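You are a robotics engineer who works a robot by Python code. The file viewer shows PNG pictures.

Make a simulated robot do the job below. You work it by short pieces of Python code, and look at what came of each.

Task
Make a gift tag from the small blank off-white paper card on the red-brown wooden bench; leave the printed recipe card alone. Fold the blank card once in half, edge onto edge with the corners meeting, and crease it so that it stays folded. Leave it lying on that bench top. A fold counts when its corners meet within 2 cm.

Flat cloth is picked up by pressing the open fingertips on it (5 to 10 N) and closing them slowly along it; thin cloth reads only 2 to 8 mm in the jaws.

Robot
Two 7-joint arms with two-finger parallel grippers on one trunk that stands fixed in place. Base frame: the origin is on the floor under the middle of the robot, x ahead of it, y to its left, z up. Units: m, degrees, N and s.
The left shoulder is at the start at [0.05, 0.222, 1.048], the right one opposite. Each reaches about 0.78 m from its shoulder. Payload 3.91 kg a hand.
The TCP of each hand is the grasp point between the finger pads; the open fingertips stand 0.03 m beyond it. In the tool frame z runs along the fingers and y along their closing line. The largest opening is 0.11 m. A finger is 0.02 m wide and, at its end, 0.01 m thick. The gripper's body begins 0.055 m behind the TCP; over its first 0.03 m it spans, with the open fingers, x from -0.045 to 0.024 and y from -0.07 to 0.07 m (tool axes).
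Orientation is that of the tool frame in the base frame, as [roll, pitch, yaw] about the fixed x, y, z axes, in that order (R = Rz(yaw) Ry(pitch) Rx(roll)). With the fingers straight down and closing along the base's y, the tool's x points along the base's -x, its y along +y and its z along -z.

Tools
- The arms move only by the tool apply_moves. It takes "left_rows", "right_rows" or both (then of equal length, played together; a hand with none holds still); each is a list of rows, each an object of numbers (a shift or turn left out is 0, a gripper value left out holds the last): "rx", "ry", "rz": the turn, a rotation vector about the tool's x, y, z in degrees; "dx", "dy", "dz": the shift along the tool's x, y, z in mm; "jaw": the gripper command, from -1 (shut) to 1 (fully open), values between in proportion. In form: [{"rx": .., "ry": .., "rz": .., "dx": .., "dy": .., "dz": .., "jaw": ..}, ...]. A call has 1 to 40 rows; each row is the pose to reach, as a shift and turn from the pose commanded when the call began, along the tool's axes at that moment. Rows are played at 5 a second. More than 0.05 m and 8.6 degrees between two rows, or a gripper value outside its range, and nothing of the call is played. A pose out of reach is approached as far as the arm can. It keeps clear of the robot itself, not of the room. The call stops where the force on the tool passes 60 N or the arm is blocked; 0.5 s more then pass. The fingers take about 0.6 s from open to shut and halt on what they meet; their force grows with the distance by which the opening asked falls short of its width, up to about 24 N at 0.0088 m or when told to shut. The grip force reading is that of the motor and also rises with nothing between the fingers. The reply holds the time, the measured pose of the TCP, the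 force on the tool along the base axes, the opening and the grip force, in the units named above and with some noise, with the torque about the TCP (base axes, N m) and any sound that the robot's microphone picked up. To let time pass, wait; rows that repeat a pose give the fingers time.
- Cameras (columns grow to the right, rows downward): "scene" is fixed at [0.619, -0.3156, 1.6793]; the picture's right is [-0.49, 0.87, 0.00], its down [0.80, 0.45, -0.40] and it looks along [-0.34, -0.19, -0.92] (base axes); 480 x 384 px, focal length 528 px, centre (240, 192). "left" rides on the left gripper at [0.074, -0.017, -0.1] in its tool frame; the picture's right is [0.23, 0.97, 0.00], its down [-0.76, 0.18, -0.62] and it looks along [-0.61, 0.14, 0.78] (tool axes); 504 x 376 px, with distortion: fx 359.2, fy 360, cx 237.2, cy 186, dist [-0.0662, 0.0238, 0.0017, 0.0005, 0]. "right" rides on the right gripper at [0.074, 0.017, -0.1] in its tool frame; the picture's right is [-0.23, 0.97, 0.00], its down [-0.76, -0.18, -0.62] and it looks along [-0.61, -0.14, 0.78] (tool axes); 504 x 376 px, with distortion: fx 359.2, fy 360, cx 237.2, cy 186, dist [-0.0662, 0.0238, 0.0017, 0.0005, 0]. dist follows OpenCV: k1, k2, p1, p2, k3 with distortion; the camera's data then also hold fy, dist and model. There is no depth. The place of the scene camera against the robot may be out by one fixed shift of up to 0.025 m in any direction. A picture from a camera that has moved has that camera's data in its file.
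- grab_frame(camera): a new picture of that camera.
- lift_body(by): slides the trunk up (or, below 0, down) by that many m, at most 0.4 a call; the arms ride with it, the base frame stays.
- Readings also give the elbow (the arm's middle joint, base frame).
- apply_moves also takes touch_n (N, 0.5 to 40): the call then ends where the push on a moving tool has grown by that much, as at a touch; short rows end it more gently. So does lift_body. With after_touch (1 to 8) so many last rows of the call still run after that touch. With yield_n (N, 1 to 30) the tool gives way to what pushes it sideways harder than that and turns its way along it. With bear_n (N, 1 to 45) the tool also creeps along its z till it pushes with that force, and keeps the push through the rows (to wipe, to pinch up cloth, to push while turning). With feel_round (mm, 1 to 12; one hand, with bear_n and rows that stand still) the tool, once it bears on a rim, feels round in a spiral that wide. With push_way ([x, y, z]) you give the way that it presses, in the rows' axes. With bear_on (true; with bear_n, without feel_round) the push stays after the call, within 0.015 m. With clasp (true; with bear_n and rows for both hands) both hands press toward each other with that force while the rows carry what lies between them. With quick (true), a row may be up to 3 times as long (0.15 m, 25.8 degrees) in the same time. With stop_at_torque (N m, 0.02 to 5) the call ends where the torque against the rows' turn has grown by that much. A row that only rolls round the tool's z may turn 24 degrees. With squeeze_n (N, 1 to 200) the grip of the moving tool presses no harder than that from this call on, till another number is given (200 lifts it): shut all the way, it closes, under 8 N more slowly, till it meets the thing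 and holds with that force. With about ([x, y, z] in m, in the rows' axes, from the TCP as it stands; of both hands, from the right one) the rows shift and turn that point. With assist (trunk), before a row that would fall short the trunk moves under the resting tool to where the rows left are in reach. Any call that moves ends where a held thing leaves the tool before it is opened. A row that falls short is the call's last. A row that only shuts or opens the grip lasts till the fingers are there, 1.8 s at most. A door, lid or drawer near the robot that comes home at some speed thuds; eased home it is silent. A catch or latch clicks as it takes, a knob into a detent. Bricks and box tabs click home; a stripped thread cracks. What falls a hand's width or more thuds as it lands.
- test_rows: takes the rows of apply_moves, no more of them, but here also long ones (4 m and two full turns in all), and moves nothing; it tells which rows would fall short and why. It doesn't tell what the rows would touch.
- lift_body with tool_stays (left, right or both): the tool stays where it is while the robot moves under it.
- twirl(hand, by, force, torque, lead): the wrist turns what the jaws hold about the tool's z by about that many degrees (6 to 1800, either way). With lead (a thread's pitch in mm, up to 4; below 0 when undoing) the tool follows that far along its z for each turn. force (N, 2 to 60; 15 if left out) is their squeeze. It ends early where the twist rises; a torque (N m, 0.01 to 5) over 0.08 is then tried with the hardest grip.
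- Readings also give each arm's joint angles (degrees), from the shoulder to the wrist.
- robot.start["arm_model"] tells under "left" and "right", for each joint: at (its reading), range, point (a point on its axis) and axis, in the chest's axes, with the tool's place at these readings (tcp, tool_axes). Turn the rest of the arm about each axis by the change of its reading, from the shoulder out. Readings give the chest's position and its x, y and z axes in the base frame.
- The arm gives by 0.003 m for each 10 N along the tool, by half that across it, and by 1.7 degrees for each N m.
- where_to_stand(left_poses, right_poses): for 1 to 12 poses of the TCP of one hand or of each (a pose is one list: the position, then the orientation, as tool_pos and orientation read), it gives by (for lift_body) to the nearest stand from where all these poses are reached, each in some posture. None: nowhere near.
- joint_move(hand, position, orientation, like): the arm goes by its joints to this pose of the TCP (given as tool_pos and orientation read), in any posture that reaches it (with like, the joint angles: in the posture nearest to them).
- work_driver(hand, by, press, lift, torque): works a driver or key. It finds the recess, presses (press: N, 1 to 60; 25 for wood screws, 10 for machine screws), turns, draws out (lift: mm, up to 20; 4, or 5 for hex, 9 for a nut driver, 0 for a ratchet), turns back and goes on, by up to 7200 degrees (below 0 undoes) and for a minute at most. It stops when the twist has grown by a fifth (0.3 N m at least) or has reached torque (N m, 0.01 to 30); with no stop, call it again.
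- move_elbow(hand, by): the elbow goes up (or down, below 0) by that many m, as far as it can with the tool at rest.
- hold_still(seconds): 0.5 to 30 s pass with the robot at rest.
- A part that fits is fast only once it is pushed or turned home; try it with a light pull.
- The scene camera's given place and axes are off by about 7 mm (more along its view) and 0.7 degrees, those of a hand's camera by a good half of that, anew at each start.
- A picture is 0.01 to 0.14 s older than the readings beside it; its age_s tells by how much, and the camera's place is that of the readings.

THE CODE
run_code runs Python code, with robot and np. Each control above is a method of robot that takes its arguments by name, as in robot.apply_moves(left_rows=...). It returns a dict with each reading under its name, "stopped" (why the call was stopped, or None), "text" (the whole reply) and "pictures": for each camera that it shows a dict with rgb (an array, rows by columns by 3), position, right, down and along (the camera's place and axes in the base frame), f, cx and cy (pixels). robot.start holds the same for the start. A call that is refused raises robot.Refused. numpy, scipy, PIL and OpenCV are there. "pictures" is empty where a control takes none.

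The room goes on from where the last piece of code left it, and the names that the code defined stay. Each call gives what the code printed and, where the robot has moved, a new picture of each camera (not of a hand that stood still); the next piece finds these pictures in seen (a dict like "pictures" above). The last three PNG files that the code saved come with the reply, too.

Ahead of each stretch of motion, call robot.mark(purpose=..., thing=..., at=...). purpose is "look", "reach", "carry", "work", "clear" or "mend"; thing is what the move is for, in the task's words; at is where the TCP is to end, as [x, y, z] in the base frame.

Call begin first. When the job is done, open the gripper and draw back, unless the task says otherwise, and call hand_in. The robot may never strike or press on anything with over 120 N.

Request:
begin()

```text
The code runs in /workdir/runs/start0.
clock: 0.0
left_tool_pos: [0.3969, -0.0731, 1.0114]
left_orientation: [179.9, 0.0, -179.9]
left_wrist_force: [-0.4, 0.2, 0.0]
left_moment: [0.0, -0.03, 0.01]
left_gripper_width: 0.1097
left_grasp_force: 0.0
left_joint angles: [95.6, -3.7, -66.2, 77.7, 90.7, -114.1, 82.8]
left_elbow: [0.344, 0.1857, 1.0828]
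right_tool_pos: [0.3214, -0.3695, 1.0651]
right_orientation: [179.9, 0.1, 180.0]
right_wrist_force: [0.3, -0.1, -0.1]
right_moment: [0.01, 0.02, 0.02]
right_gripper_width: 0.1097
right_grasp_force: 0.0
right_joint angles: [1.5, 116.9, 22.1, 109.2, -56.3, 101.0, -152.5]
right_elbow: [0.0606, -0.4839, 1.1878]
trunk travel left (down, up): [-0.29, 0.193]
chest position: [-0.0004, 0.0002, 1.0478]
chest axes: [[1.0, 0.0, 0.0], [0.0, 1.0, 0.0], [0.0, 0.0, 1.0]]
at 0 s; pictures: scene, right, left
```

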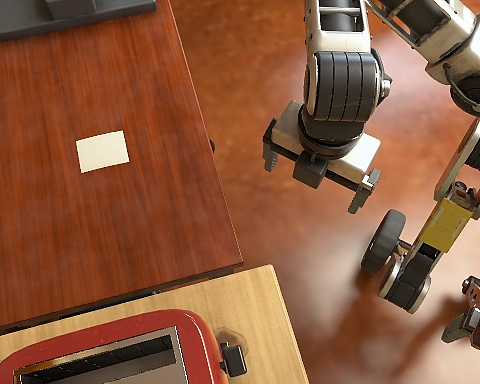

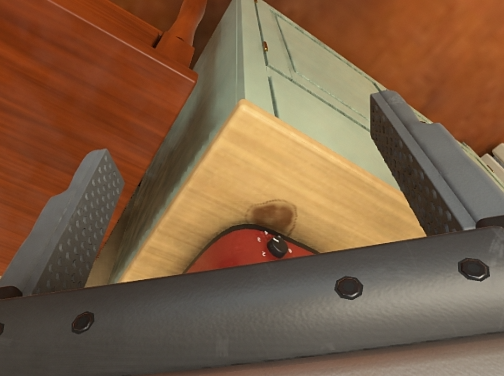

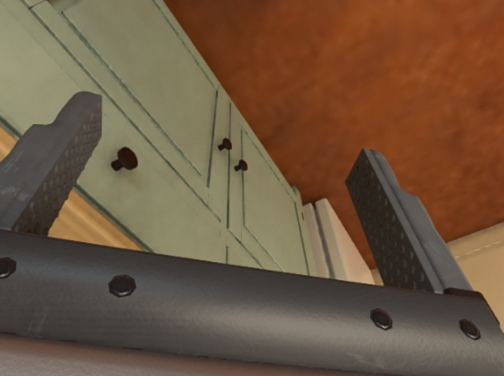

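```python
import cv2, json
from PIL import Image
s=robot.start
print(s.keys())
for k,v in s['pictures'].items():
    print(k,{a:b for a,b in v.items() if a!='rgb'})
print(s['arm_model'])
im=Image.fromarray(s['pictures']['scene']['rgb']); im.resize((1440,1152),Image.LANCZOS).save('sc.png')
im=Image.fromarray(s['pictures']['right']['rgb']); im.resize((1512,1128),Image.LANCZOS).save('r.png')
```

```text
dict_keys(['stopped', 'text', 'clock', 'left_tool_pos', 'left_orientation', 'left_wrist_force', 'left_moment', 'left_gripper_width', 'left_grasp_force', 'left_joint angles', 'left_elbow', 'right_tool_pos', 'right_orientation', 'right_wrist_force', 'right_moment', 'right_gripper_width', 'right_grasp_force', 'right_joint angles', 'right_elbow', 'trunk travel left (down, up)', 'chest position', 'chest axes', 'pictures', 'arm_model'])
scene {'position': array([ 0.619 , -0.3156,  1.6793]), 'right': array([-0.4913,  0.871 ,  0.    ]), 'down': array([ 0.8   ,  0.4513, -0.3954]), 'along': array([-0.3444, -0.1943, -0.9185]), 'f': 527.5, 'cx': 240.0, 'cy': 192.0, 'age_s': 0.081}
right {'position': array([ 0.2491, -0.3528,  1.164 ]), 'right': array([ 2.263e-01,  9.740e-01, -8.000e-04]), 'down': array([ 0.7618, -0.1765,  0.6233]), 'along': array([ 0.607 , -0.1417, -0.782 ]), 'f': 359.2, 'cx': 237.2, 'cy': 186.0, 'fy': 360.0, 'dist': array([-0.0662,  0.0238,  0.0017,  0.0005,  0.    ]), 'model': 'radial', 'age_s': 0.117}
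left {'position': array([ 0.3244, -0.0911,  1.113 ]), 'right': array([-2.279e-01,  9.737e-01, -4.000e-04]), 'down': array([0.7616, 0.1786, 0.623 ]), 'along': array([ 0.6067,  0.1417, -0.7822]), 'f': 359.2, 'cx': 237.2, 'cy': 186.0, 'fy': 360.0, 'dist': array([-0.0662,  0.0238,  0.0017,  0.0005,  0.    ]), 'model': 'radial', 'age_s': 0.097}
{'left': {'at': [95.56, -3.68, -66.17, 77.72, 90.68, -114.1, 82.78], 'range': [[-66.0, 170.0], [-23.0, 147.0], [-147.0, 147.0], [2.0, 144.0], [-164.0, 164.0], [-115.0, 115.0], [-172.0, 172.0]], 'point': [[0.05, 0.1578, 0.0], [0.05, 0.2222, 0.0], [0.1387, 0.2165, 0.0086], [0.3436, 0.1849, 0.0367], [0.3741, 0.104, 0.0745], [0.3968, -0.0733, 0.1544], [0.3968, -0.0733, 0.0994]], 'axis': [[0.0, -1.0, 0.0], [-0.0969, 0.0, 0.9953], [-0.9932, 0.0642, -0.0967], [0.0629, -0.4032, -0.9129], [-0.1158, 0.9056, -0.408], [-0.992, -0.1266, 0.0006], [0.0007, -0.0004, 1.0]], 'slides': [False, False, False, False, False, False, False], 'tcp': [0.3967, -0.0732, -0.0356], 'tool_axes': [[-1.0, -0.0009, 0.0007], [-0.0009, 1.0, 0.0004], [-0.0007, 0.0004, -1.0]]}, 'right': {'at': [1.47, 116.85, 22.08, 109.19, -56.32, 101.0, -152.51], 'range': [[-66.0, 170.0], [-23.0, 147.0], [-147.0, 147.0], [2.0, 144.0], [-164.0, 164.0], [-115.0, 115.0], [-172.0, 172.0]], 'point': [[0.05, -0.1578, 0.0], [0.05, -0.2222, 0.0], [0.049, -0.3019, 0.0403], [0.0649, -0.4844, 0.1416], [0.151, -0.4583, 0.17], [0.3214, -0.3695, 0.2074], [0.3214, -0.3695, 0.1524]], 'axis': [[0.0, -1.0, 0.0], [-0.9997, 0.0, -0.0257], [-0.0116, -0.8922, 0.4515], [-0.397, 0.4186, 0.8168], [0.8706, 0.4536, 0.1907], [-0.462, 0.8869, -0.0002], [-0.0001, -0.0002, -1.0]], 'slides': [False, False, False, False, False, False, False], 'tcp': [0.3214, -0.3695, 0.0174], 'tool_axes': [[-1.0, -0.0005, 0.0001], [-0.0005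, 1.0, -0.0002], [-0.0001, -0.0002, -1.0]]}}
at 0 s; pictures: sc.png, r.png
```

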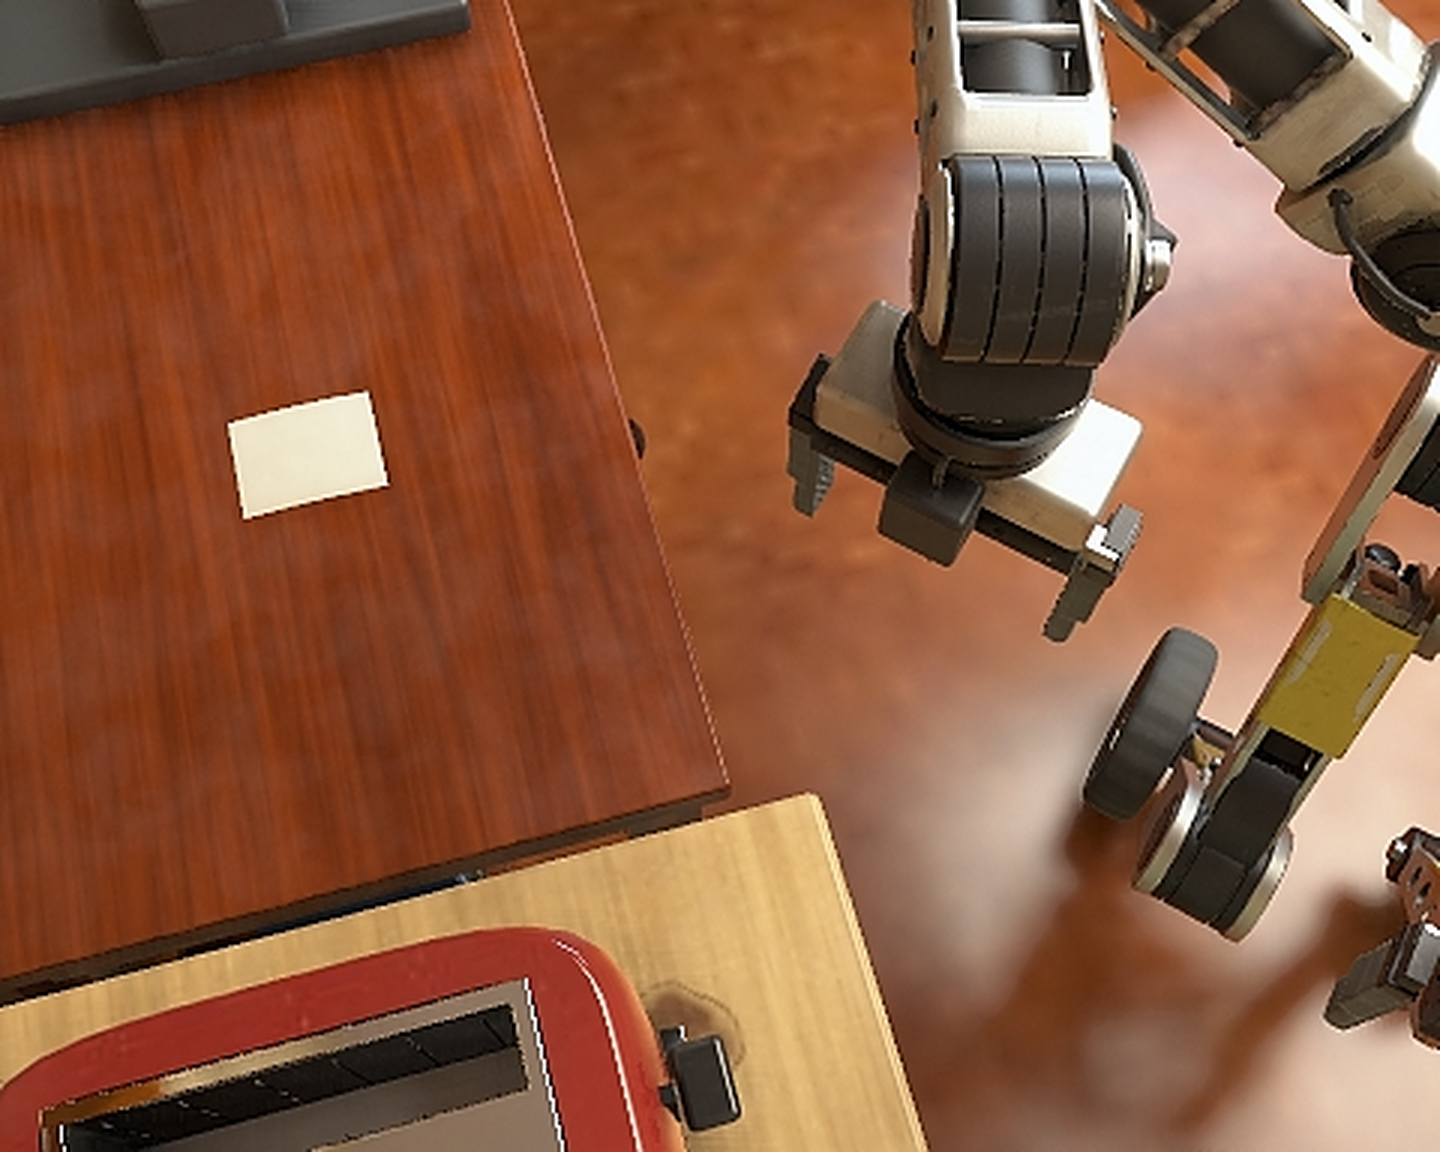

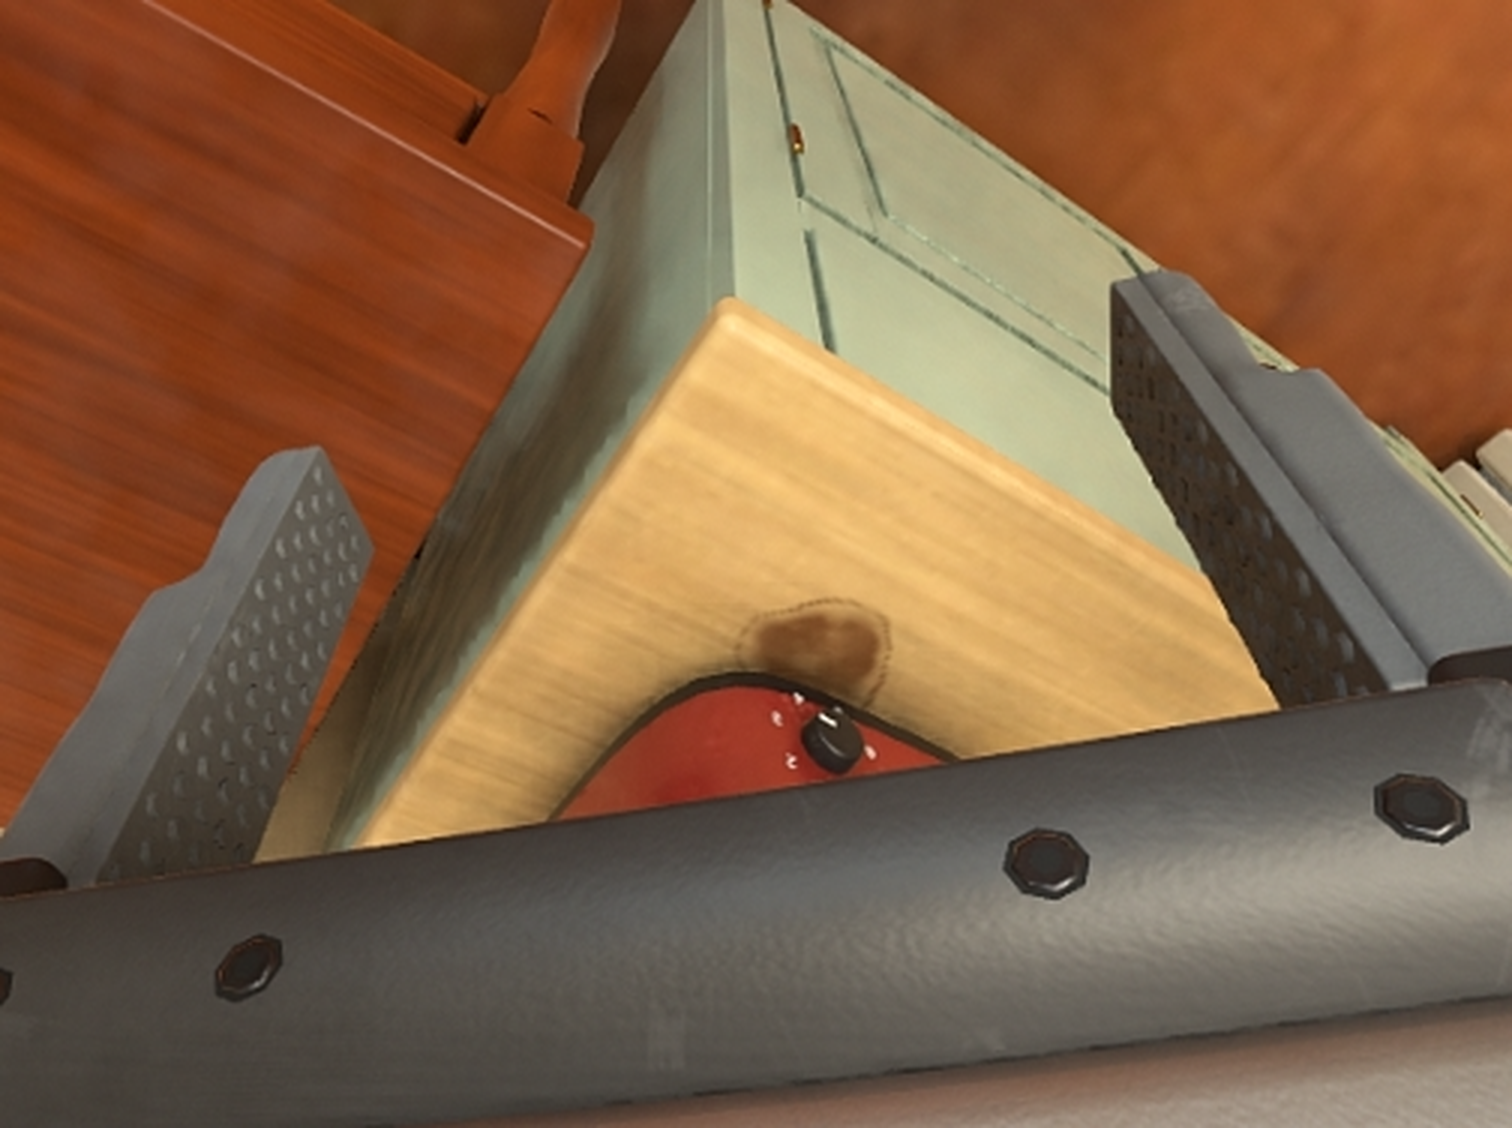

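```python
from scipy.spatial.transform import Rotation as Rot
def ray(p,u,v):
    if 'dist' in p and p.get('dist') is not None:
        K=np.array([[p['f'],0,p['cx']],[0,p.get('fy',p['f']),p['cy']],[0,0,1]])
        x,y=cv2.undistortPoints(np.array([[[u,v]]],float),K,np.array(p['dist']))[0,0]
    else:
        x,y=(u-p['cx'])/p['f'],(v-p['cy'])/p['f']
    d=np.array(p['along'])+x*np.array(p['right'])+y*np.array(p['down'])
    return np.array(p['position'],float),d/np.linalg.norm(d)
def onz(p,u,v,z):
    o,d=ray(p,u,v); return o+d*(z-o[2])/d[2]
def tri(rs):
    A=np.zeros((3,3));b=np.zeros(3)
    for o,d in rs:
        M=np.eye(3)-np.outer(d,d);A+=M;b+=M@o
    x=np.linalg.solve(A,b)
    return x,[np.linalg.norm(np.cross(x-o,d)) for o,d in rs]
def proj(p,X):
    X=np.atleast_2d(X)-np.array(p['position'])
    c=np.stack([X@np.array(p['right']),X@np.array(p['down']),X@np.array(p['along'])],1)
    K=np.array([[p['f'],0,p['cx']],[0,p.get('fy',p['f']),p['cy']],[0,0,1]])
    return cv2.projectPoints(c,np.zeros(3),np.zeros(3),K,np.array(p.get('dist',np.zeros(5)),float))[0][:,0]
np.set_printoptions(precision=4,suppress=True)
P=s['pictures']; sc=P['scene']; rc=P['right']
f3=lambda a:(a+0.5)/3-0.5
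print('bench corner',tri([ray(sc,f3(728),f3(787)),ray(rc,f3(588),f3(245))]))
print('counter corner',tri([ray(sc,f3(815),f3(795)),ray(rc,f3(728),f3(305))]))
for z in [0.7,0.75,0.8]:
    C=np.array([onz(sc,f3(u),f3(v),z) for u,v in [(228,423),(368,391),(388,485),(245,519)]])
    print(z,C,np.linalg.norm(C-np.roll(C,-1,0),axis=1))
    print('edge',onz(sc,f3(505),0,z),onz(sc,f3(728),f3(787),z),onz(sc,0,f3(980),z))
    print('monitor',onz(sc,f3(470),f3(30),z),onz(sc,0,f3(125),z))
```

```text
bench corner (array([ 0.3944, -0.4366,  0.7716]), [np.float64(0.0010282823889318905), np.float64(0.001028282388931994)])
counter corner (array([ 0.3945, -0.383 ,  0.8499]), [np.float64(0.0011217246049787946), np.float64(0.0011217246049789274)])
0.7 [[ 0.3194 -0.8826  0.7   ]
 [ 0.2497 -0.8116  0.7   ]
 [ 0.3046 -0.7572  0.7   ]
 [ 0.3742 -0.8278  0.7   ]] [0.0996 0.0772 0.0992 0.0775]
edge [-0.0998 -0.9192  0.7   ] [ 0.3765 -0.4473  0.7   ] [ 0.6986 -0.7726  0.7   ]
monitor [-0.0611 -0.9274  0.7   ] [ 0.1943 -1.1903  0.7   ]
0.75 [[ 0.3347 -0.8537  0.75  ]
 [ 0.2686 -0.7862  0.75  ]
 [ 0.3206 -0.7347  0.75  ]
 [ 0.3867 -0.8017  0.75  ]] [0.0945 0.0733 0.0941 0.0736]
edge [-0.0631 -0.8884  0.75  ] [ 0.3889 -0.4406  0.75  ] [ 0.6946 -0.7493  0.75  ]
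monitor [-0.0264 -0.8962  0.75  ] [ 0.216  -1.1456  0.75  ]
0.8 [[ 0.35   -0.8247  0.8   ]
 [ 0.2874 -0.7609  0.8   ]
 [ 0.3367 -0.7121  0.8   ]
 [ 0.3992 -0.7755  0.8   ]] [0.0894 0.0693 0.0891 0.0696]
edge [-0.0264 -0.8576  0.8   ] [ 0.4013 -0.4338  0.8   ] [ 0.6905 -0.726   0.8   ]
monitor [ 0.0083 -0.8649  0.8   ] [ 0.2377 -1.1009  0.8   ]
at 0 s; pictures: none, as the robot has not moved
```

```python
def RofO(o): return Rot.from_euler('xyz',o,degrees=True).as_matrix()
def OofR(R): return Rot.from_matrix(R).as_euler('xyz',degrees=True)
def crop(p,box,k,name,pts=None):
    im=Image.fromarray(p['rgb']).crop(box); im=im.resize((im.width*k,im.height*k),Image.BICUBIC)
    a=np.array(im)
    if pts is not None:
        for u,v in pts:
            cv2.circle(a,(int(round((u-box[0]+.5)*k-.5)),int(round((v-box[1]+.5)*k-.5))),3,(0,255,0),-1)
    Image.fromarray(a).save(name)
def tips(pos,R,w):
    return np.array([pos+R@np.array([x,sg*(w/2+y),0.03]) for sg in(-1,1) for x in(-.01,.01) for y in(0,.01)])
pos=np.array(s['right_tool_pos']);R=RofO(s['right_orientation'])
T=tips(pos,R,0.11)
TL=tips(np.array(s['left_tool_pos']),RofO(s['left_orientation']),0.11)
crop(sc,(240,90,480,384),5,'a.png',proj(sc,np.vstack([T,TL])))
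crop(rc,(0,0,504,376),3,'b.png',proj(rc,T))
crop(sc,(60,115,150,190),12,'c.png')
C=np.array([onz(sc,f3(u),f3(v),0.7716) for u,v in [(228,423),(368,391),(388,485),(245,519)]]);c0=C.mean(0);print(C,c0)
n=(C[0]-C[1]+C[3]-C[2]);n/=np.linalg.norm(n);t=np.cross([0,0,1],n);print(n,t)
def Rdown(y):
    y=np.array(y,float);z=np.array([0,0,-1.]);return np.stack([np.cross(y,z),y,z],1)
for back in [0,0.02,0.04,0.06,0.08]:
    for sg in(-1,1):
        p=c0-n*back+[0,0,0.03]
        r=robot.where_to_stand(right_poses=[list(p)+list(OofR(Rdown(sg*n)))])
        print(back,sg,r['text'])
```

```text
[[ 0.3413 -0.8412  0.7716]
 [ 0.2767 -0.7753  0.7716]
 [ 0.3276 -0.7249  0.7716]
 [ 0.3921 -0.7904  0.7716]] [ 0.3344 -0.7829  0.7716]
[ 0.7013 -0.7129  0.    ] [ 0.7129  0.7013 -0.    ]
0 -1 by: None
0 1 by: None
0.02 -1 by: None
0.02 1 by: None
0.04 -1 by: None
0.04 1 by: None
0.06 -1 by: None
0.06 1 by: None
0.08 -1 by: 0.0
0.08 1 by: 0.0
at 0 s; pictures: scene, a.png, b.png, c.png
```

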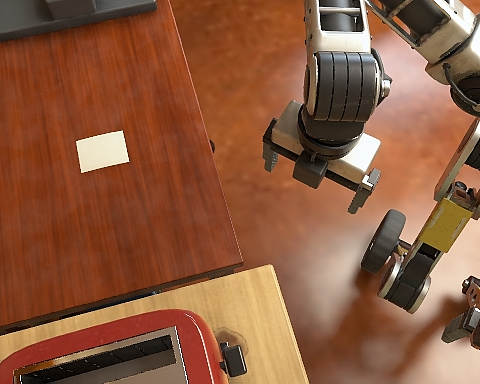

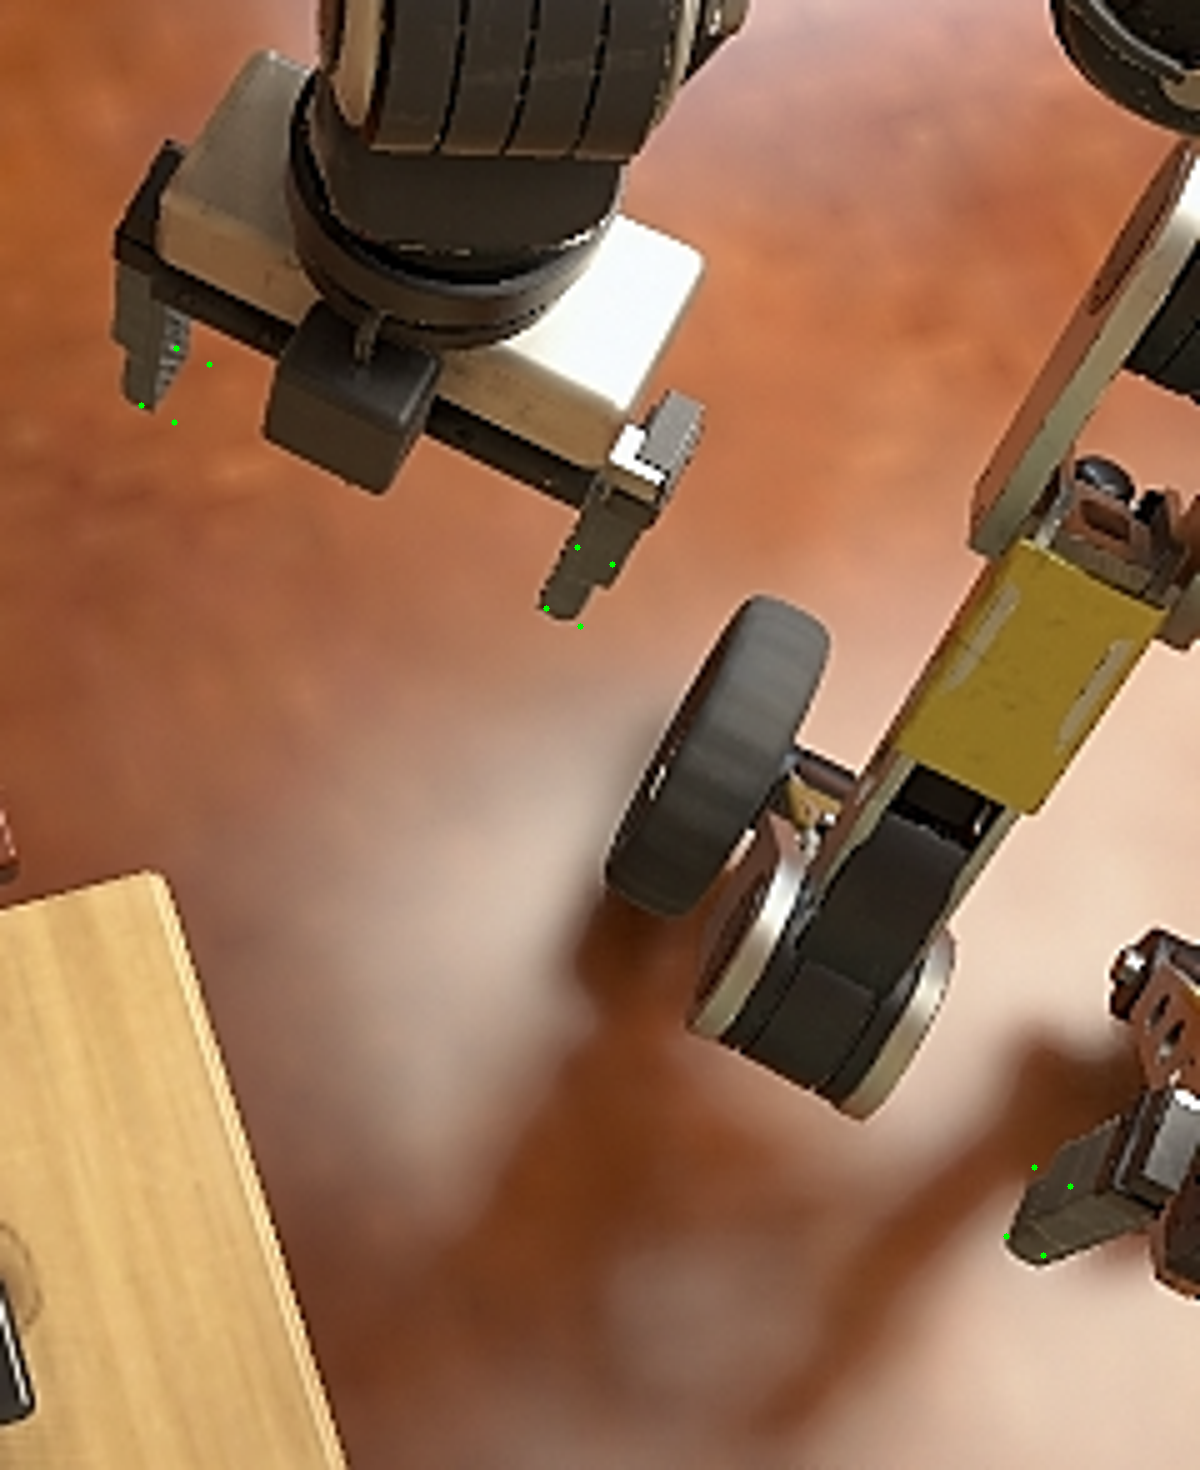

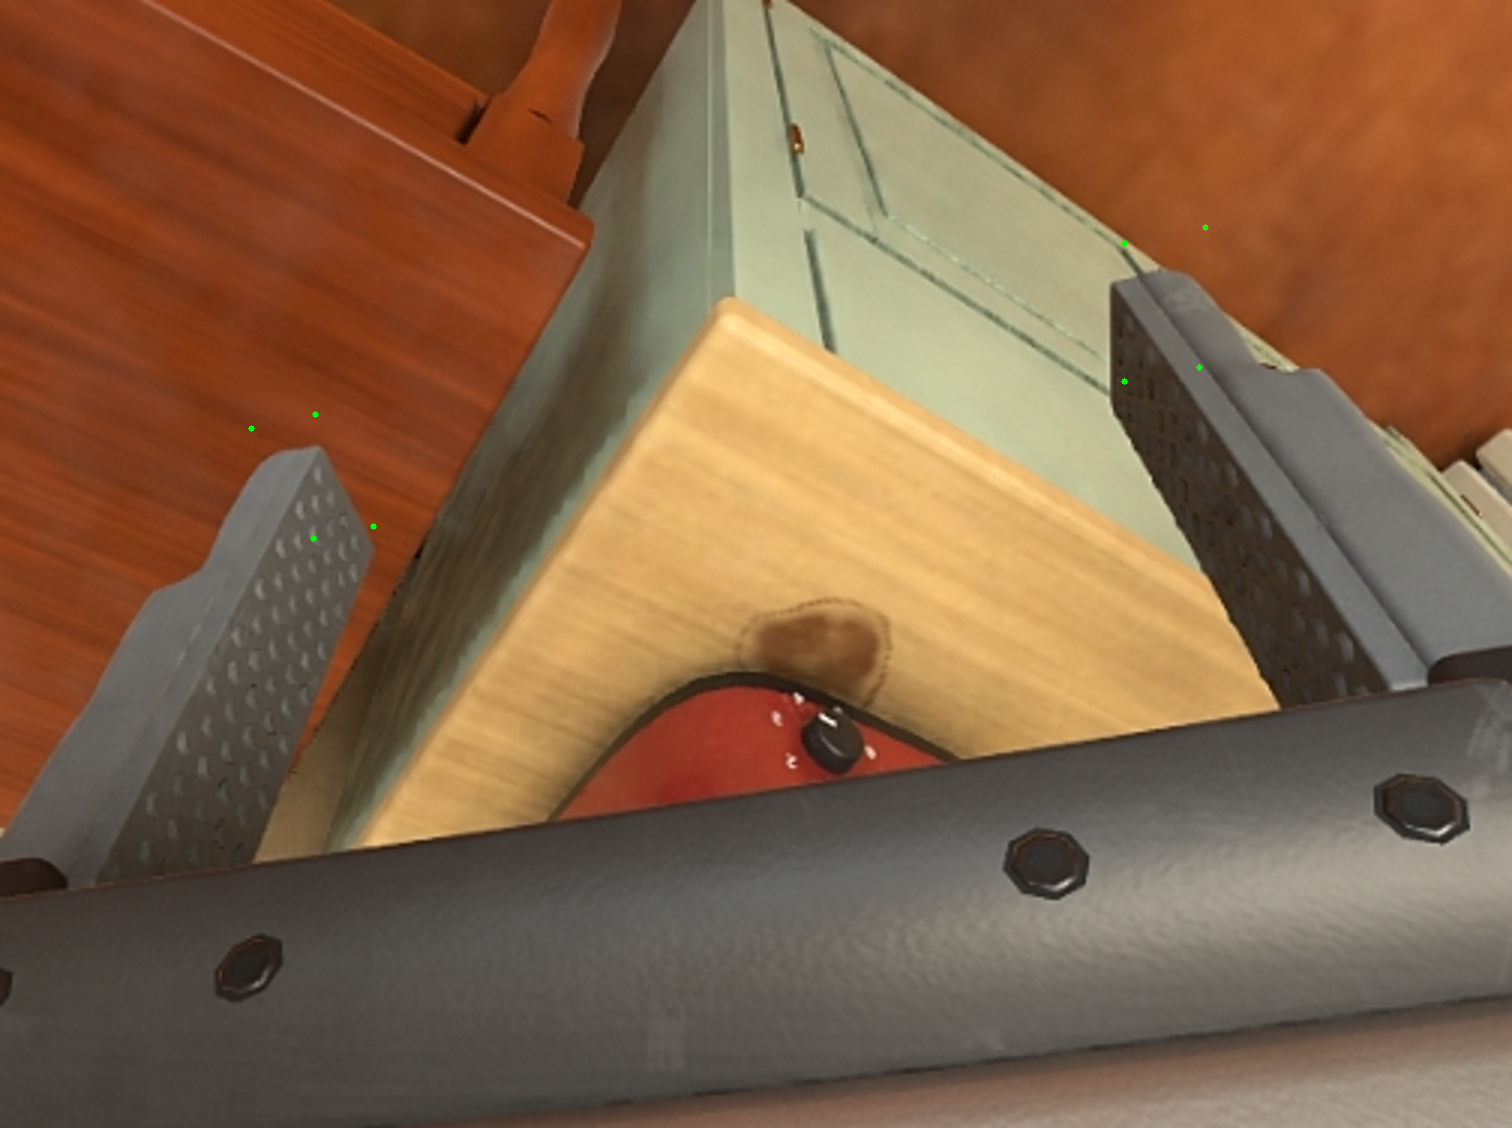

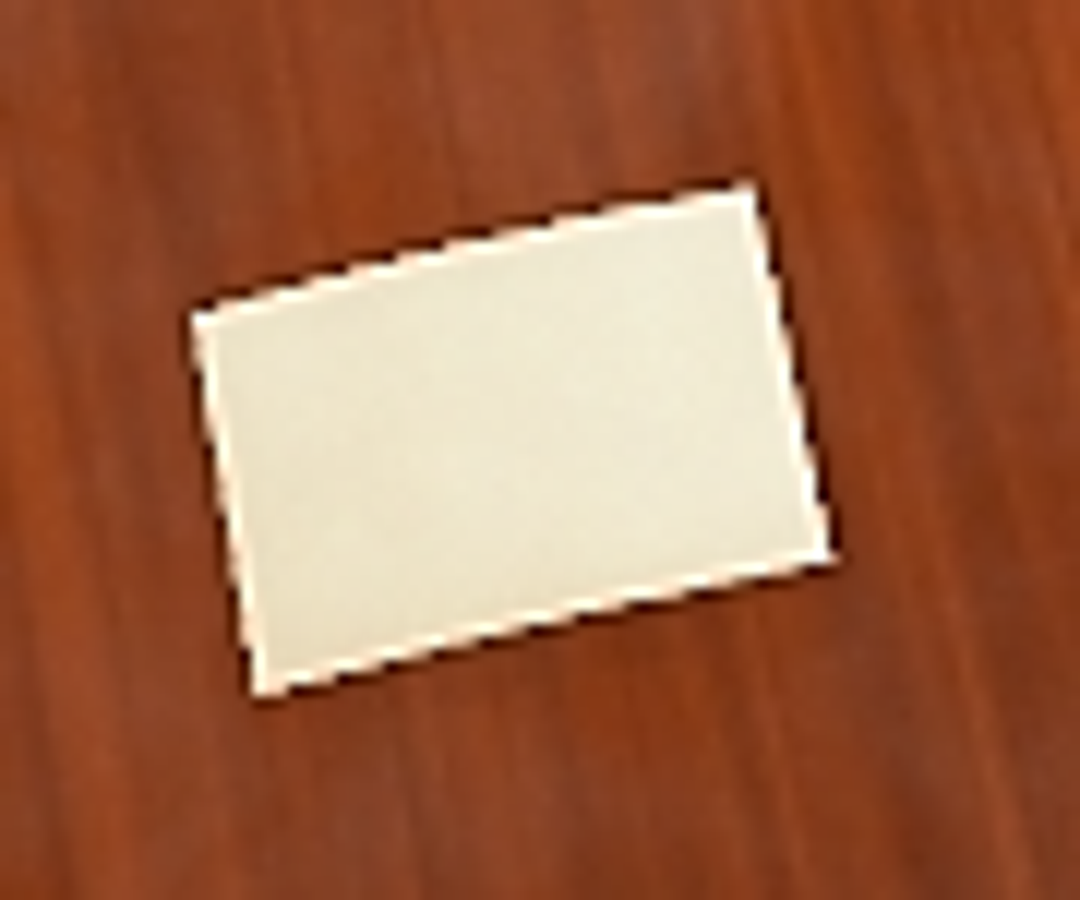

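```python
from scipy.spatial.transform import Slerp
Z=np.array([0,0,1.])
last=s
def cur(r=None):
    r=r or last
    return np.array(r['right_tool_pos']),RofO(r['right_orientation'])
def jaw(w): return float(np.clip(w/0.11*2-1,-1,1))
def rows_from(poses,p0,R0):
    out=[]
    for p,R,w in poses:
        d=R0.T@(p-p0)*1000; rv=Rot.from_matrix(R0.T@R).as_rotvec(degrees=True)
        row=dict(dx=float(d[0]),dy=float(d[1]),dz=float(d[2]),rx=float(rv[0]),ry=float(rv[1]),rz=float(rv[2]))
        if w is not None: row['jaw']=jaw(w)
        out.append(row)
    return out
def sm(u): return 0.5-0.5*np.cos(np.pi*np.clip(u,0,1))
def tilt(R,deg): # fingers lean toward tool +y
    return R@Rot.from_rotvec([-deg,0,0],degrees=True).as_matrix()
def show(r):
    print('stopped',r['stopped'])
    for k in ['clock','right_tool_pos','right_orientation','right_wrist_force','right_moment','right_gripper_width','right_grasp_force','right_joint angles','right_elbow','chest position']:
        print(' ',k,r.get(k))
R0=Rdown(n)
p0,Rs=cur()
W=0.084
for tl in [20,23,26,29]:
    R1=tilt(R0,tl)
    contact=c0-n*0.030
    for h in [0.04,-0.01]:
        p1=contact+Z*h-R1@np.array([0,-(W/2+0.007),0.03])
        N=26
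        sl=Slerp([0,1],Rot.from_matrix([Rs,R1]))
        poses=[]
        for i in range(1,N+1):
            u=sm(i/N); p=p0+(p1-p0)*u; p[2]=p0[2]+(p1[2]-p0[2])*u**1.6
            poses.append((p,sl(u).as_matrix(),0.11+(W-0.11)*u))
        r=robot.test_rows(right_rows=rows_from(poses,p0,Rs))
        print(tl,h,p1,R1[:,2],r['text'])
crop(P['left'],(0,0,504,376),3,'b.png',proj(P['left'],TL))
```

```text
20 0.04 [ 0.3385 -0.7871  0.8565] [ 0.2399 -0.2438 -0.9397] every row is in reach
20 -0.01 [ 0.3385 -0.7871  0.8065] [ 0.2399 -0.2438 -0.9397] every row is in reach
23 0.04 [ 0.3368 -0.7854  0.8584] [ 0.274  -0.2785 -0.9205] every row is in reach
23 -0.01 [ 0.3368 -0.7854  0.8084] [ 0.274  -0.2785 -0.9205] every row is in reach
26 0.04 [ 0.3351 -0.7836  0.86  ] [ 0.3074 -0.3125 -0.8988] every row is in reach
26 -0.01 [ 0.3351 -0.7836  0.81  ] [ 0.3074 -0.3125 -0.8988] every row is in reach
29 0.04 [ 0.3333 -0.7817  0.8616] [ 0.34   -0.3456 -0.8746] every row is in reach
29 -0.01 [ 0.3333 -0.7817  0.8116] [ 0.34   -0.3456 -0.8746] every row is in reach
at 0 s; pictures: scene, b.png
```

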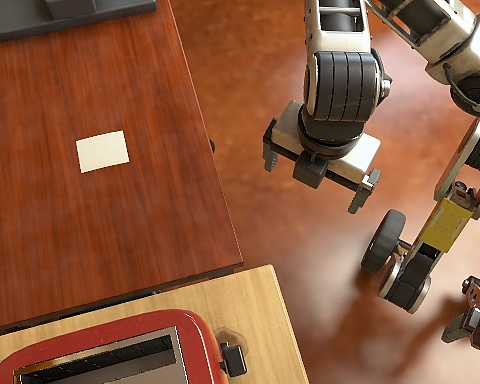

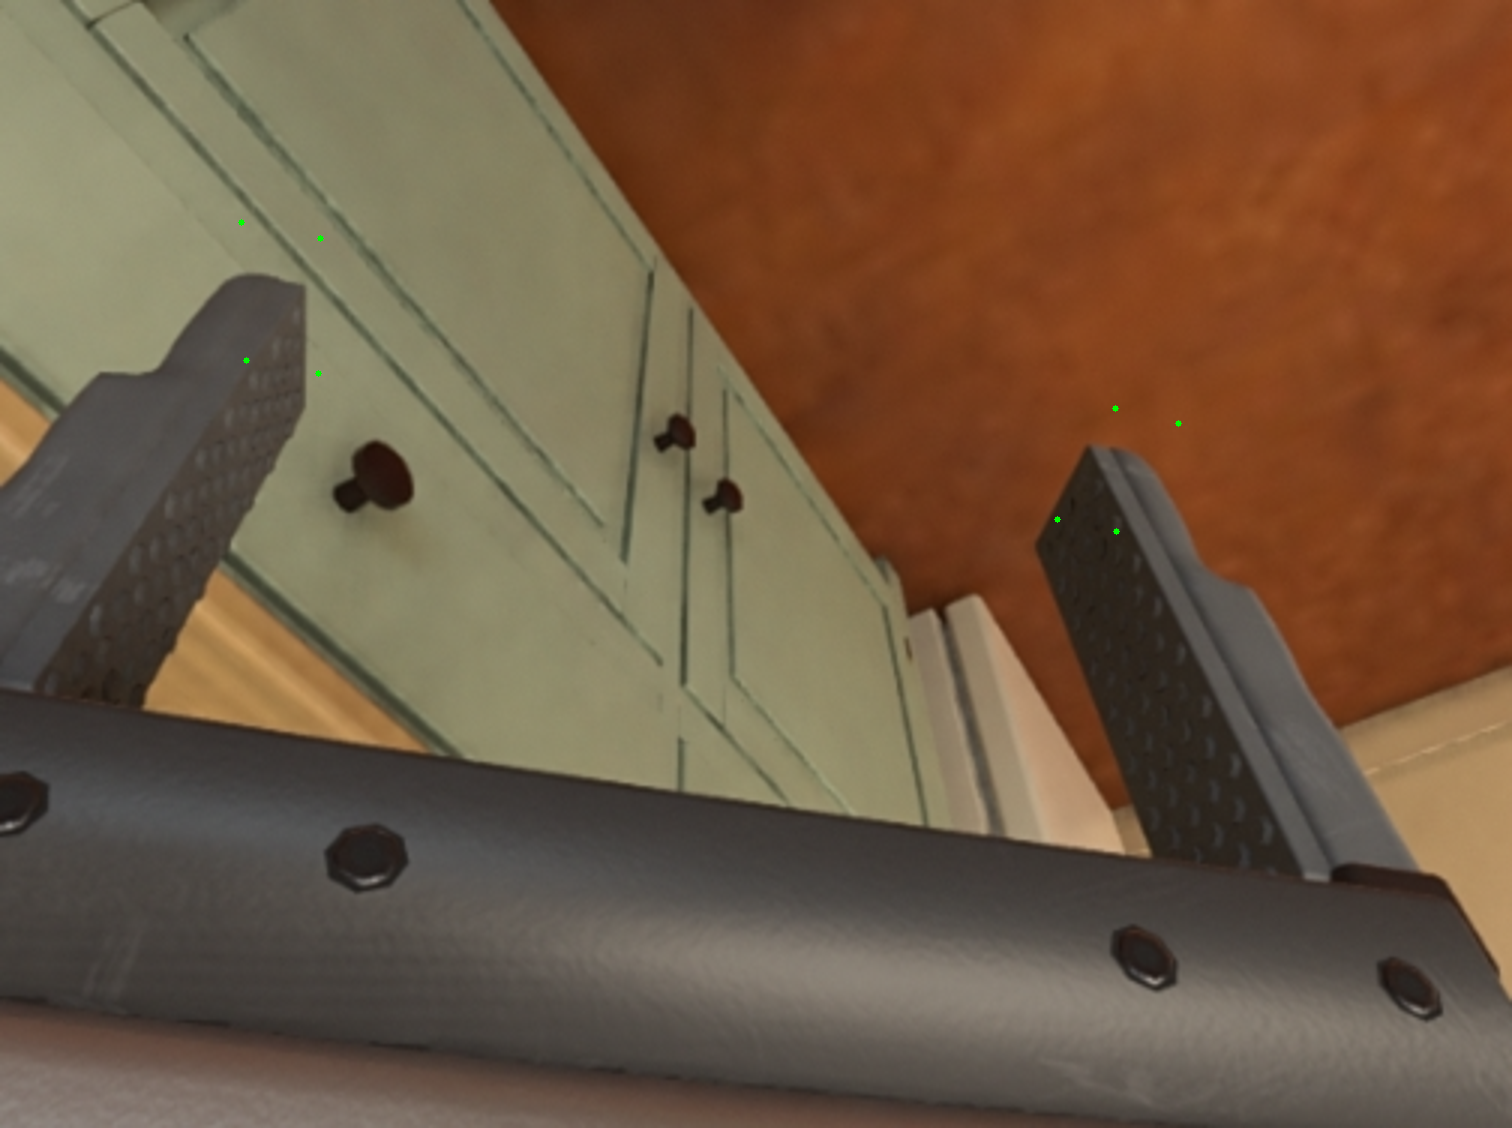

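```python
TLT=24
R1=tilt(R0,TLT)
p1=contact+Z*0.04-R1@np.array([0,-(W/2+0.007),0.03])
N=24
sl=Slerp([0,1],Rot.from_matrix([Rs,R1]))
def trap(u,a=0.25):
    u=np.clip(u,0,1);v=1/(1-a)
    return v*u*u/(2*a) if u<a else (1-v*(1-u)**2/(2*a) if u>1-a else v*(u-a/2))
poses=[]
for i in range(1,N+1):
    u=trap(i/N); p=p0+(p1-p0)*u; p[2]=p0[2]+(p1[2]-p0[2])*u**1.6
    poses.append((p,sl(min(u,1)).as_matrix(),0.11+(W-0.11)*u))
robot.mark(purpose='reach',thing='blank paper card',at=[float(x) for x in p1-Z*0.04])
last=robot.apply_moves(right_rows=rows_from(poses,p0,Rs));show(last)
print(p1,OofR(R1))
h1=robot.grab_frame(camera='right')['pictures']['right']
crop(h1,(0,0,504,376),3,'b.png',proj(h1,C))
```

```text
stopped None
  clock 5.2
  right_tool_pos [0.3353, -0.7839, 0.8603]
  right_orientation [155.8, 0.2, 44.8]
  right_wrist_force [-0.8, 0.1, 0.4]
  right_moment [0.0, -0.01, 0.01]
  right_gripper_width 0.0836
  right_grasp_force 0.0
  right_joint angles [36.6, 85.4, -31.6, 44.4, -97.4, 66.8, -87.6]
  right_elbow [0.0852, -0.5172, 1.0288]
  chest position [-0.0004, 0.0001, 1.0483]
[ 0.3362 -0.7848  0.8589] [156.       0.      44.5306]
at 5 s; pictures: scene, right, b.png
```

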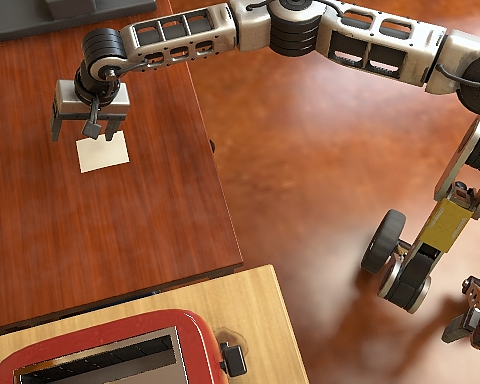

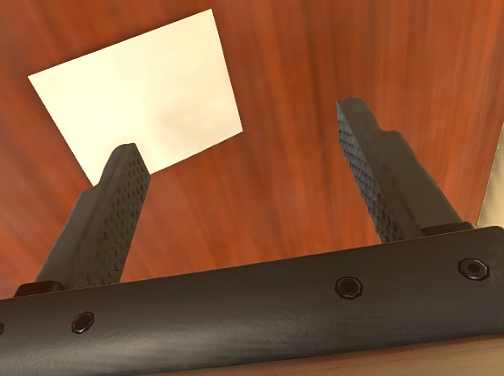

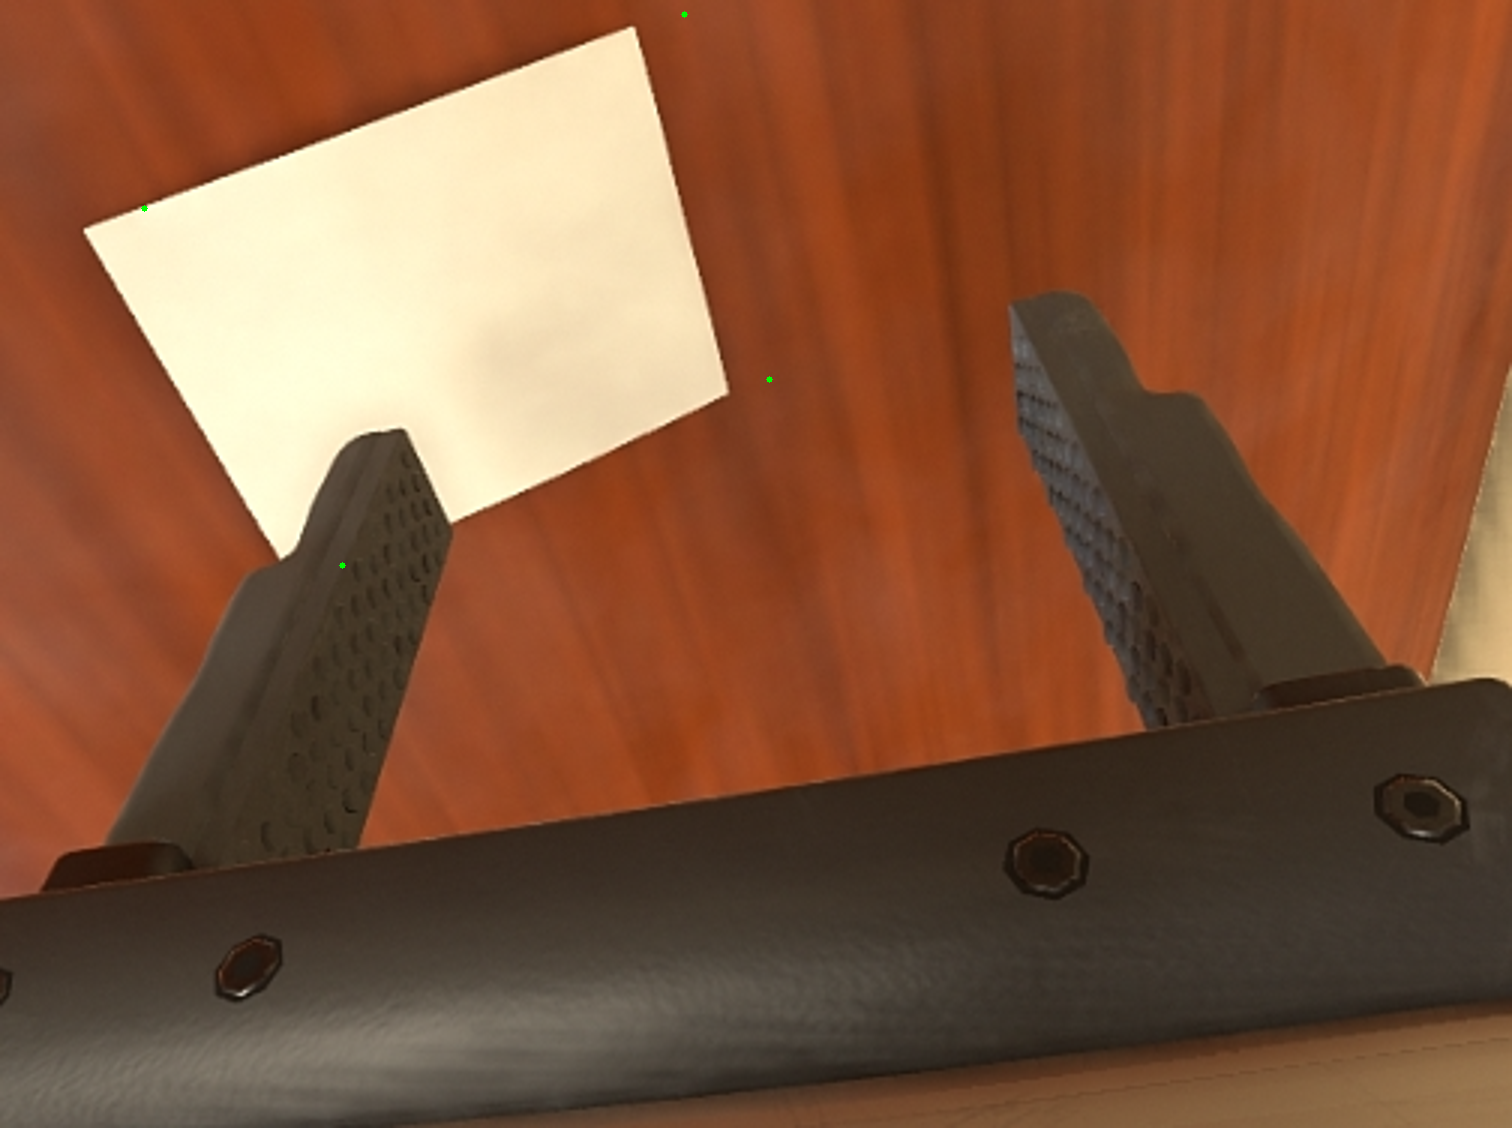

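```python
from scipy.optimize import least_squares
pp,RR=cur()
def cam_in_tool(p,pos,R): return R.T@(p['position']-pos), R.T@np.stack([p['right'],p['down'],p['along']],1)
a,b=cam_in_tool(h1,pp,RR);a2,b2=cam_in_tool(rc,*cur(s));print(a,a2,b,b2)
print(cam_in_tool(P['left'],np.array(s['left_tool_pos']),RofO(s['left_orientation'])))
ct=(a+a2)/2; cR=Rot.from_matrix([b,b2]).mean().as_matrix()
obs=[(0.11,-1,1,319,446),(0.11,-1,-1,374,548),(0.11,1,1,1113,284),(0.11,1,-1,1112,410),(0.0838,-1,1,404,428),(0.0838,-1,-1,452,529),(0.0838,1,1,1010,304),(0.0838,1,-1,1019,430)]
def mk(pos,Rm): 
    d=dict(h1);d.update(position=pos,right=Rm[:,0],down=Rm[:,1],along=Rm[:,2]);return d
def res(x):
    cam=mk(ct+x[:3],Rot.from_rotvec(x[3:6]).as_matrix()@cR)
    r=[]
    for w,sy,sx,u,v in obs:
        r+=list((proj(cam,[sx*x[6],sy*(w/2+x[8]),x[7]])[0]-[f3(u),f3(v)])/0.5)
    return r+list(x[:3]/0.003)+list(x[3:6]/0.005)+[(x[6]-.01)/.002,(x[7]-.03)/.004,x[8]/0.0005]
o=least_squares(res,[0]*6+[.01,.03,0],x_scale=0.001);print(o.x,o.fun)
X=o.x
dcl=cR.T@X[:3]; dRl=cR.T@Rot.from_rotvec(X[3:6]).as_matrix()@cR
def fix(p):
    M=np.stack([p['right'],p['down'],p['along']],1);M2=M@dRl
    d=dict(p);d.update(position=p['position']+M@dcl,right=M2[:,0],down=M2[:,1],along=M2[:,2]);return d
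for cam in (h1,fix(h1)):
  for z in [0.765,0.7716,0.778]:
    Q=np.array([onz(cam,f3(u),f3(v),z) for u,v in [(83,230),(635,26),(728,393)]])
    print(z,Q@n,Q@t,np.linalg.norm(np.diff(Q,axis=0),axis=1))
print(C@n,C@t)
```

```text
[ 0.0731  0.0181 -0.0972] [ 0.0721  0.0169 -0.099 ] [[-0.227  -0.762  -0.6065]
 [ 0.9738 -0.1773 -0.1416]
 [ 0.0003 -0.6228  0.7823]] [[-0.2263 -0.7629 -0.6056]
 [ 0.974  -0.1754 -0.1431]
 [ 0.0029 -0.6223  0.7828]]
(array([ 0.0725, -0.0177, -0.1016]), array([[ 0.2262, -0.7619, -0.6069],
       [ 0.9741,  0.1784,  0.1393],
       [ 0.0021, -0.6227,  0.7824]]))
[ 0.004   0.001  -0.0002  0.0034  0.0008 -0.0037  0.0095  0.0304  0.    ] [-0.0028 -0.6416 -0.5828 -0.2586 -0.2973  0.5466  0.7493  0.0035 -0.0384
 -0.5841  0.7441  2.2795  0.0091  0.4294 -0.5614 -1.7994  1.3348  0.343
 -0.0713  0.6882  0.1512 -0.7492 -0.2639  0.0951  0.0309]
0.765 [0.7359 0.8317 0.8319] [-0.2761 -0.2754 -0.3497] [0.0958 0.0743]
0.7716 [0.7371 0.8296 0.8298] [-0.2747 -0.2741 -0.3458] [0.0925 0.0717]
0.778 [0.7382 0.8275 0.8277] [-0.2734 -0.2728 -0.3421] [0.0893 0.0692]
0.765 [0.7361 0.8321 0.8326] [-0.2725 -0.2714 -0.3459] [0.0961 0.0745]
0.7716 [0.7373 0.83   0.8305] [-0.2711 -0.2701 -0.342 ] [0.0928 0.0719]
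0.778 [0.7384 0.828  0.8285] [-0.2698 -0.2689 -0.3383] [0.0896 0.0694]
[0.839  0.7467 0.7465 0.8384] [-0.3466 -0.3464 -0.2749 -0.2747]
at 5 s; pictures: none, as the robot has not moved
```

```python
def NT(a,b,z): return n*a+t*b+Z*z
def nt(p): p=np.asarray(p); return np.stack([p@n,p@t,p@Z],-1)
CT=ct+X[:3]; CR=Rot.from_rotvec(X[3:6]).as_matrix()@cR
off=np.array([0,-(W/2+0.007),0.03])
pa=NT(0.755,-0.307,0.785)-R1@off
poses=[(p1+(pa-p1)*u,R1,None) for u in (0.2,0.4,0.6,0.8,1)]+[(pa-Z*0.002*i,R1,None) for i in range(1,15)]
robot.mark(purpose='reach',thing='blank paper card',at=[float(x) for x in pa-Z*0.013])
last=robot.apply_moves(right_rows=rows_from(poses,p1,R1),touch_n=2.5);show(last)
print(last['text'])
pp,RR=cur();print(nt(pp+RR@off))
h2=robot.grab_frame(camera='right')['pictures']['right']
crop(h2,(0,0,504,376),3,'b.png')
```

```text
stopped stopped in row 9 (right hand): the force on the tool changed by as much as was asked; the commanded pose now lies on the row's line, as far along as the tool got
  clock 7.7
  right_tool_pos [0.333, -0.778, 0.8296]
  right_orientation [155.8, 0.2, 44.8]
  right_wrist_force [0.1, -1.0, 1.0]
  right_moment [0.01, 0.03, 0.01]
  right_gripper_width 0.0836
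  right_grasp_force 0.0
  right_joint angles [28.4, 87.7, -35.4, 48.0, -89.1, 59.4, -85.0]
  right_elbow [0.0747, -0.5173, 1.0378]
  chest position [-0.0004, 0.0002, 1.0483]
clock: 7.7
left_tool_pos: [0.3969, -0.0731, 1.0114]
left_orientation: [179.9, 0.0, -179.8]
left_wrist_force: [-0.3, 0.6, 1.1]
left_moment: [-0.01, -0.01, 0.02]
left_gripper_width: 0.1097
left_grasp_force: 0.0
left_joint angles: [95.5, -3.7, -66.2, 77.8, 90.6, -114.1, 82.8]
left_elbow: [0.3471, 0.1875, 1.0834]
right_tool_pos: [0.333, -0.778, 0.8296]
right_orientation: [155.8, 0.2, 44.8]
right_wrist_force: [0.1, -1.0, 1.0]
right_moment: [0.01, 0.03, 0.01]
right_gripper_width: 0.0836
right_grasp_force: 0.0
right_joint angles: [28.4, 87.7, -35.4, 48.0, -89.1, 59.4, -85.0]
right_elbow: [0.0747, -0.5173, 1.0378]
right joints allow a turn about the tool's z of: [250.0, -80.0]
trunk travel left (down, up): [-0.29, 0.192]
chest position: [-0.0004, 0.0002, 1.0483]
chest axes: [[1.0, 0.0, 0.0], [0.0, 1.0, 0.0], [0.0, 0.0, 1.0]]
stopped in row 9 (right hand): the force on the tool changed by as much as was asked; the commanded pose now lies on the row's line, as far along as the tool got
[ 0.7558 -0.3085  0.7822]
at 8 s; pictures: scene, right, b.png
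```

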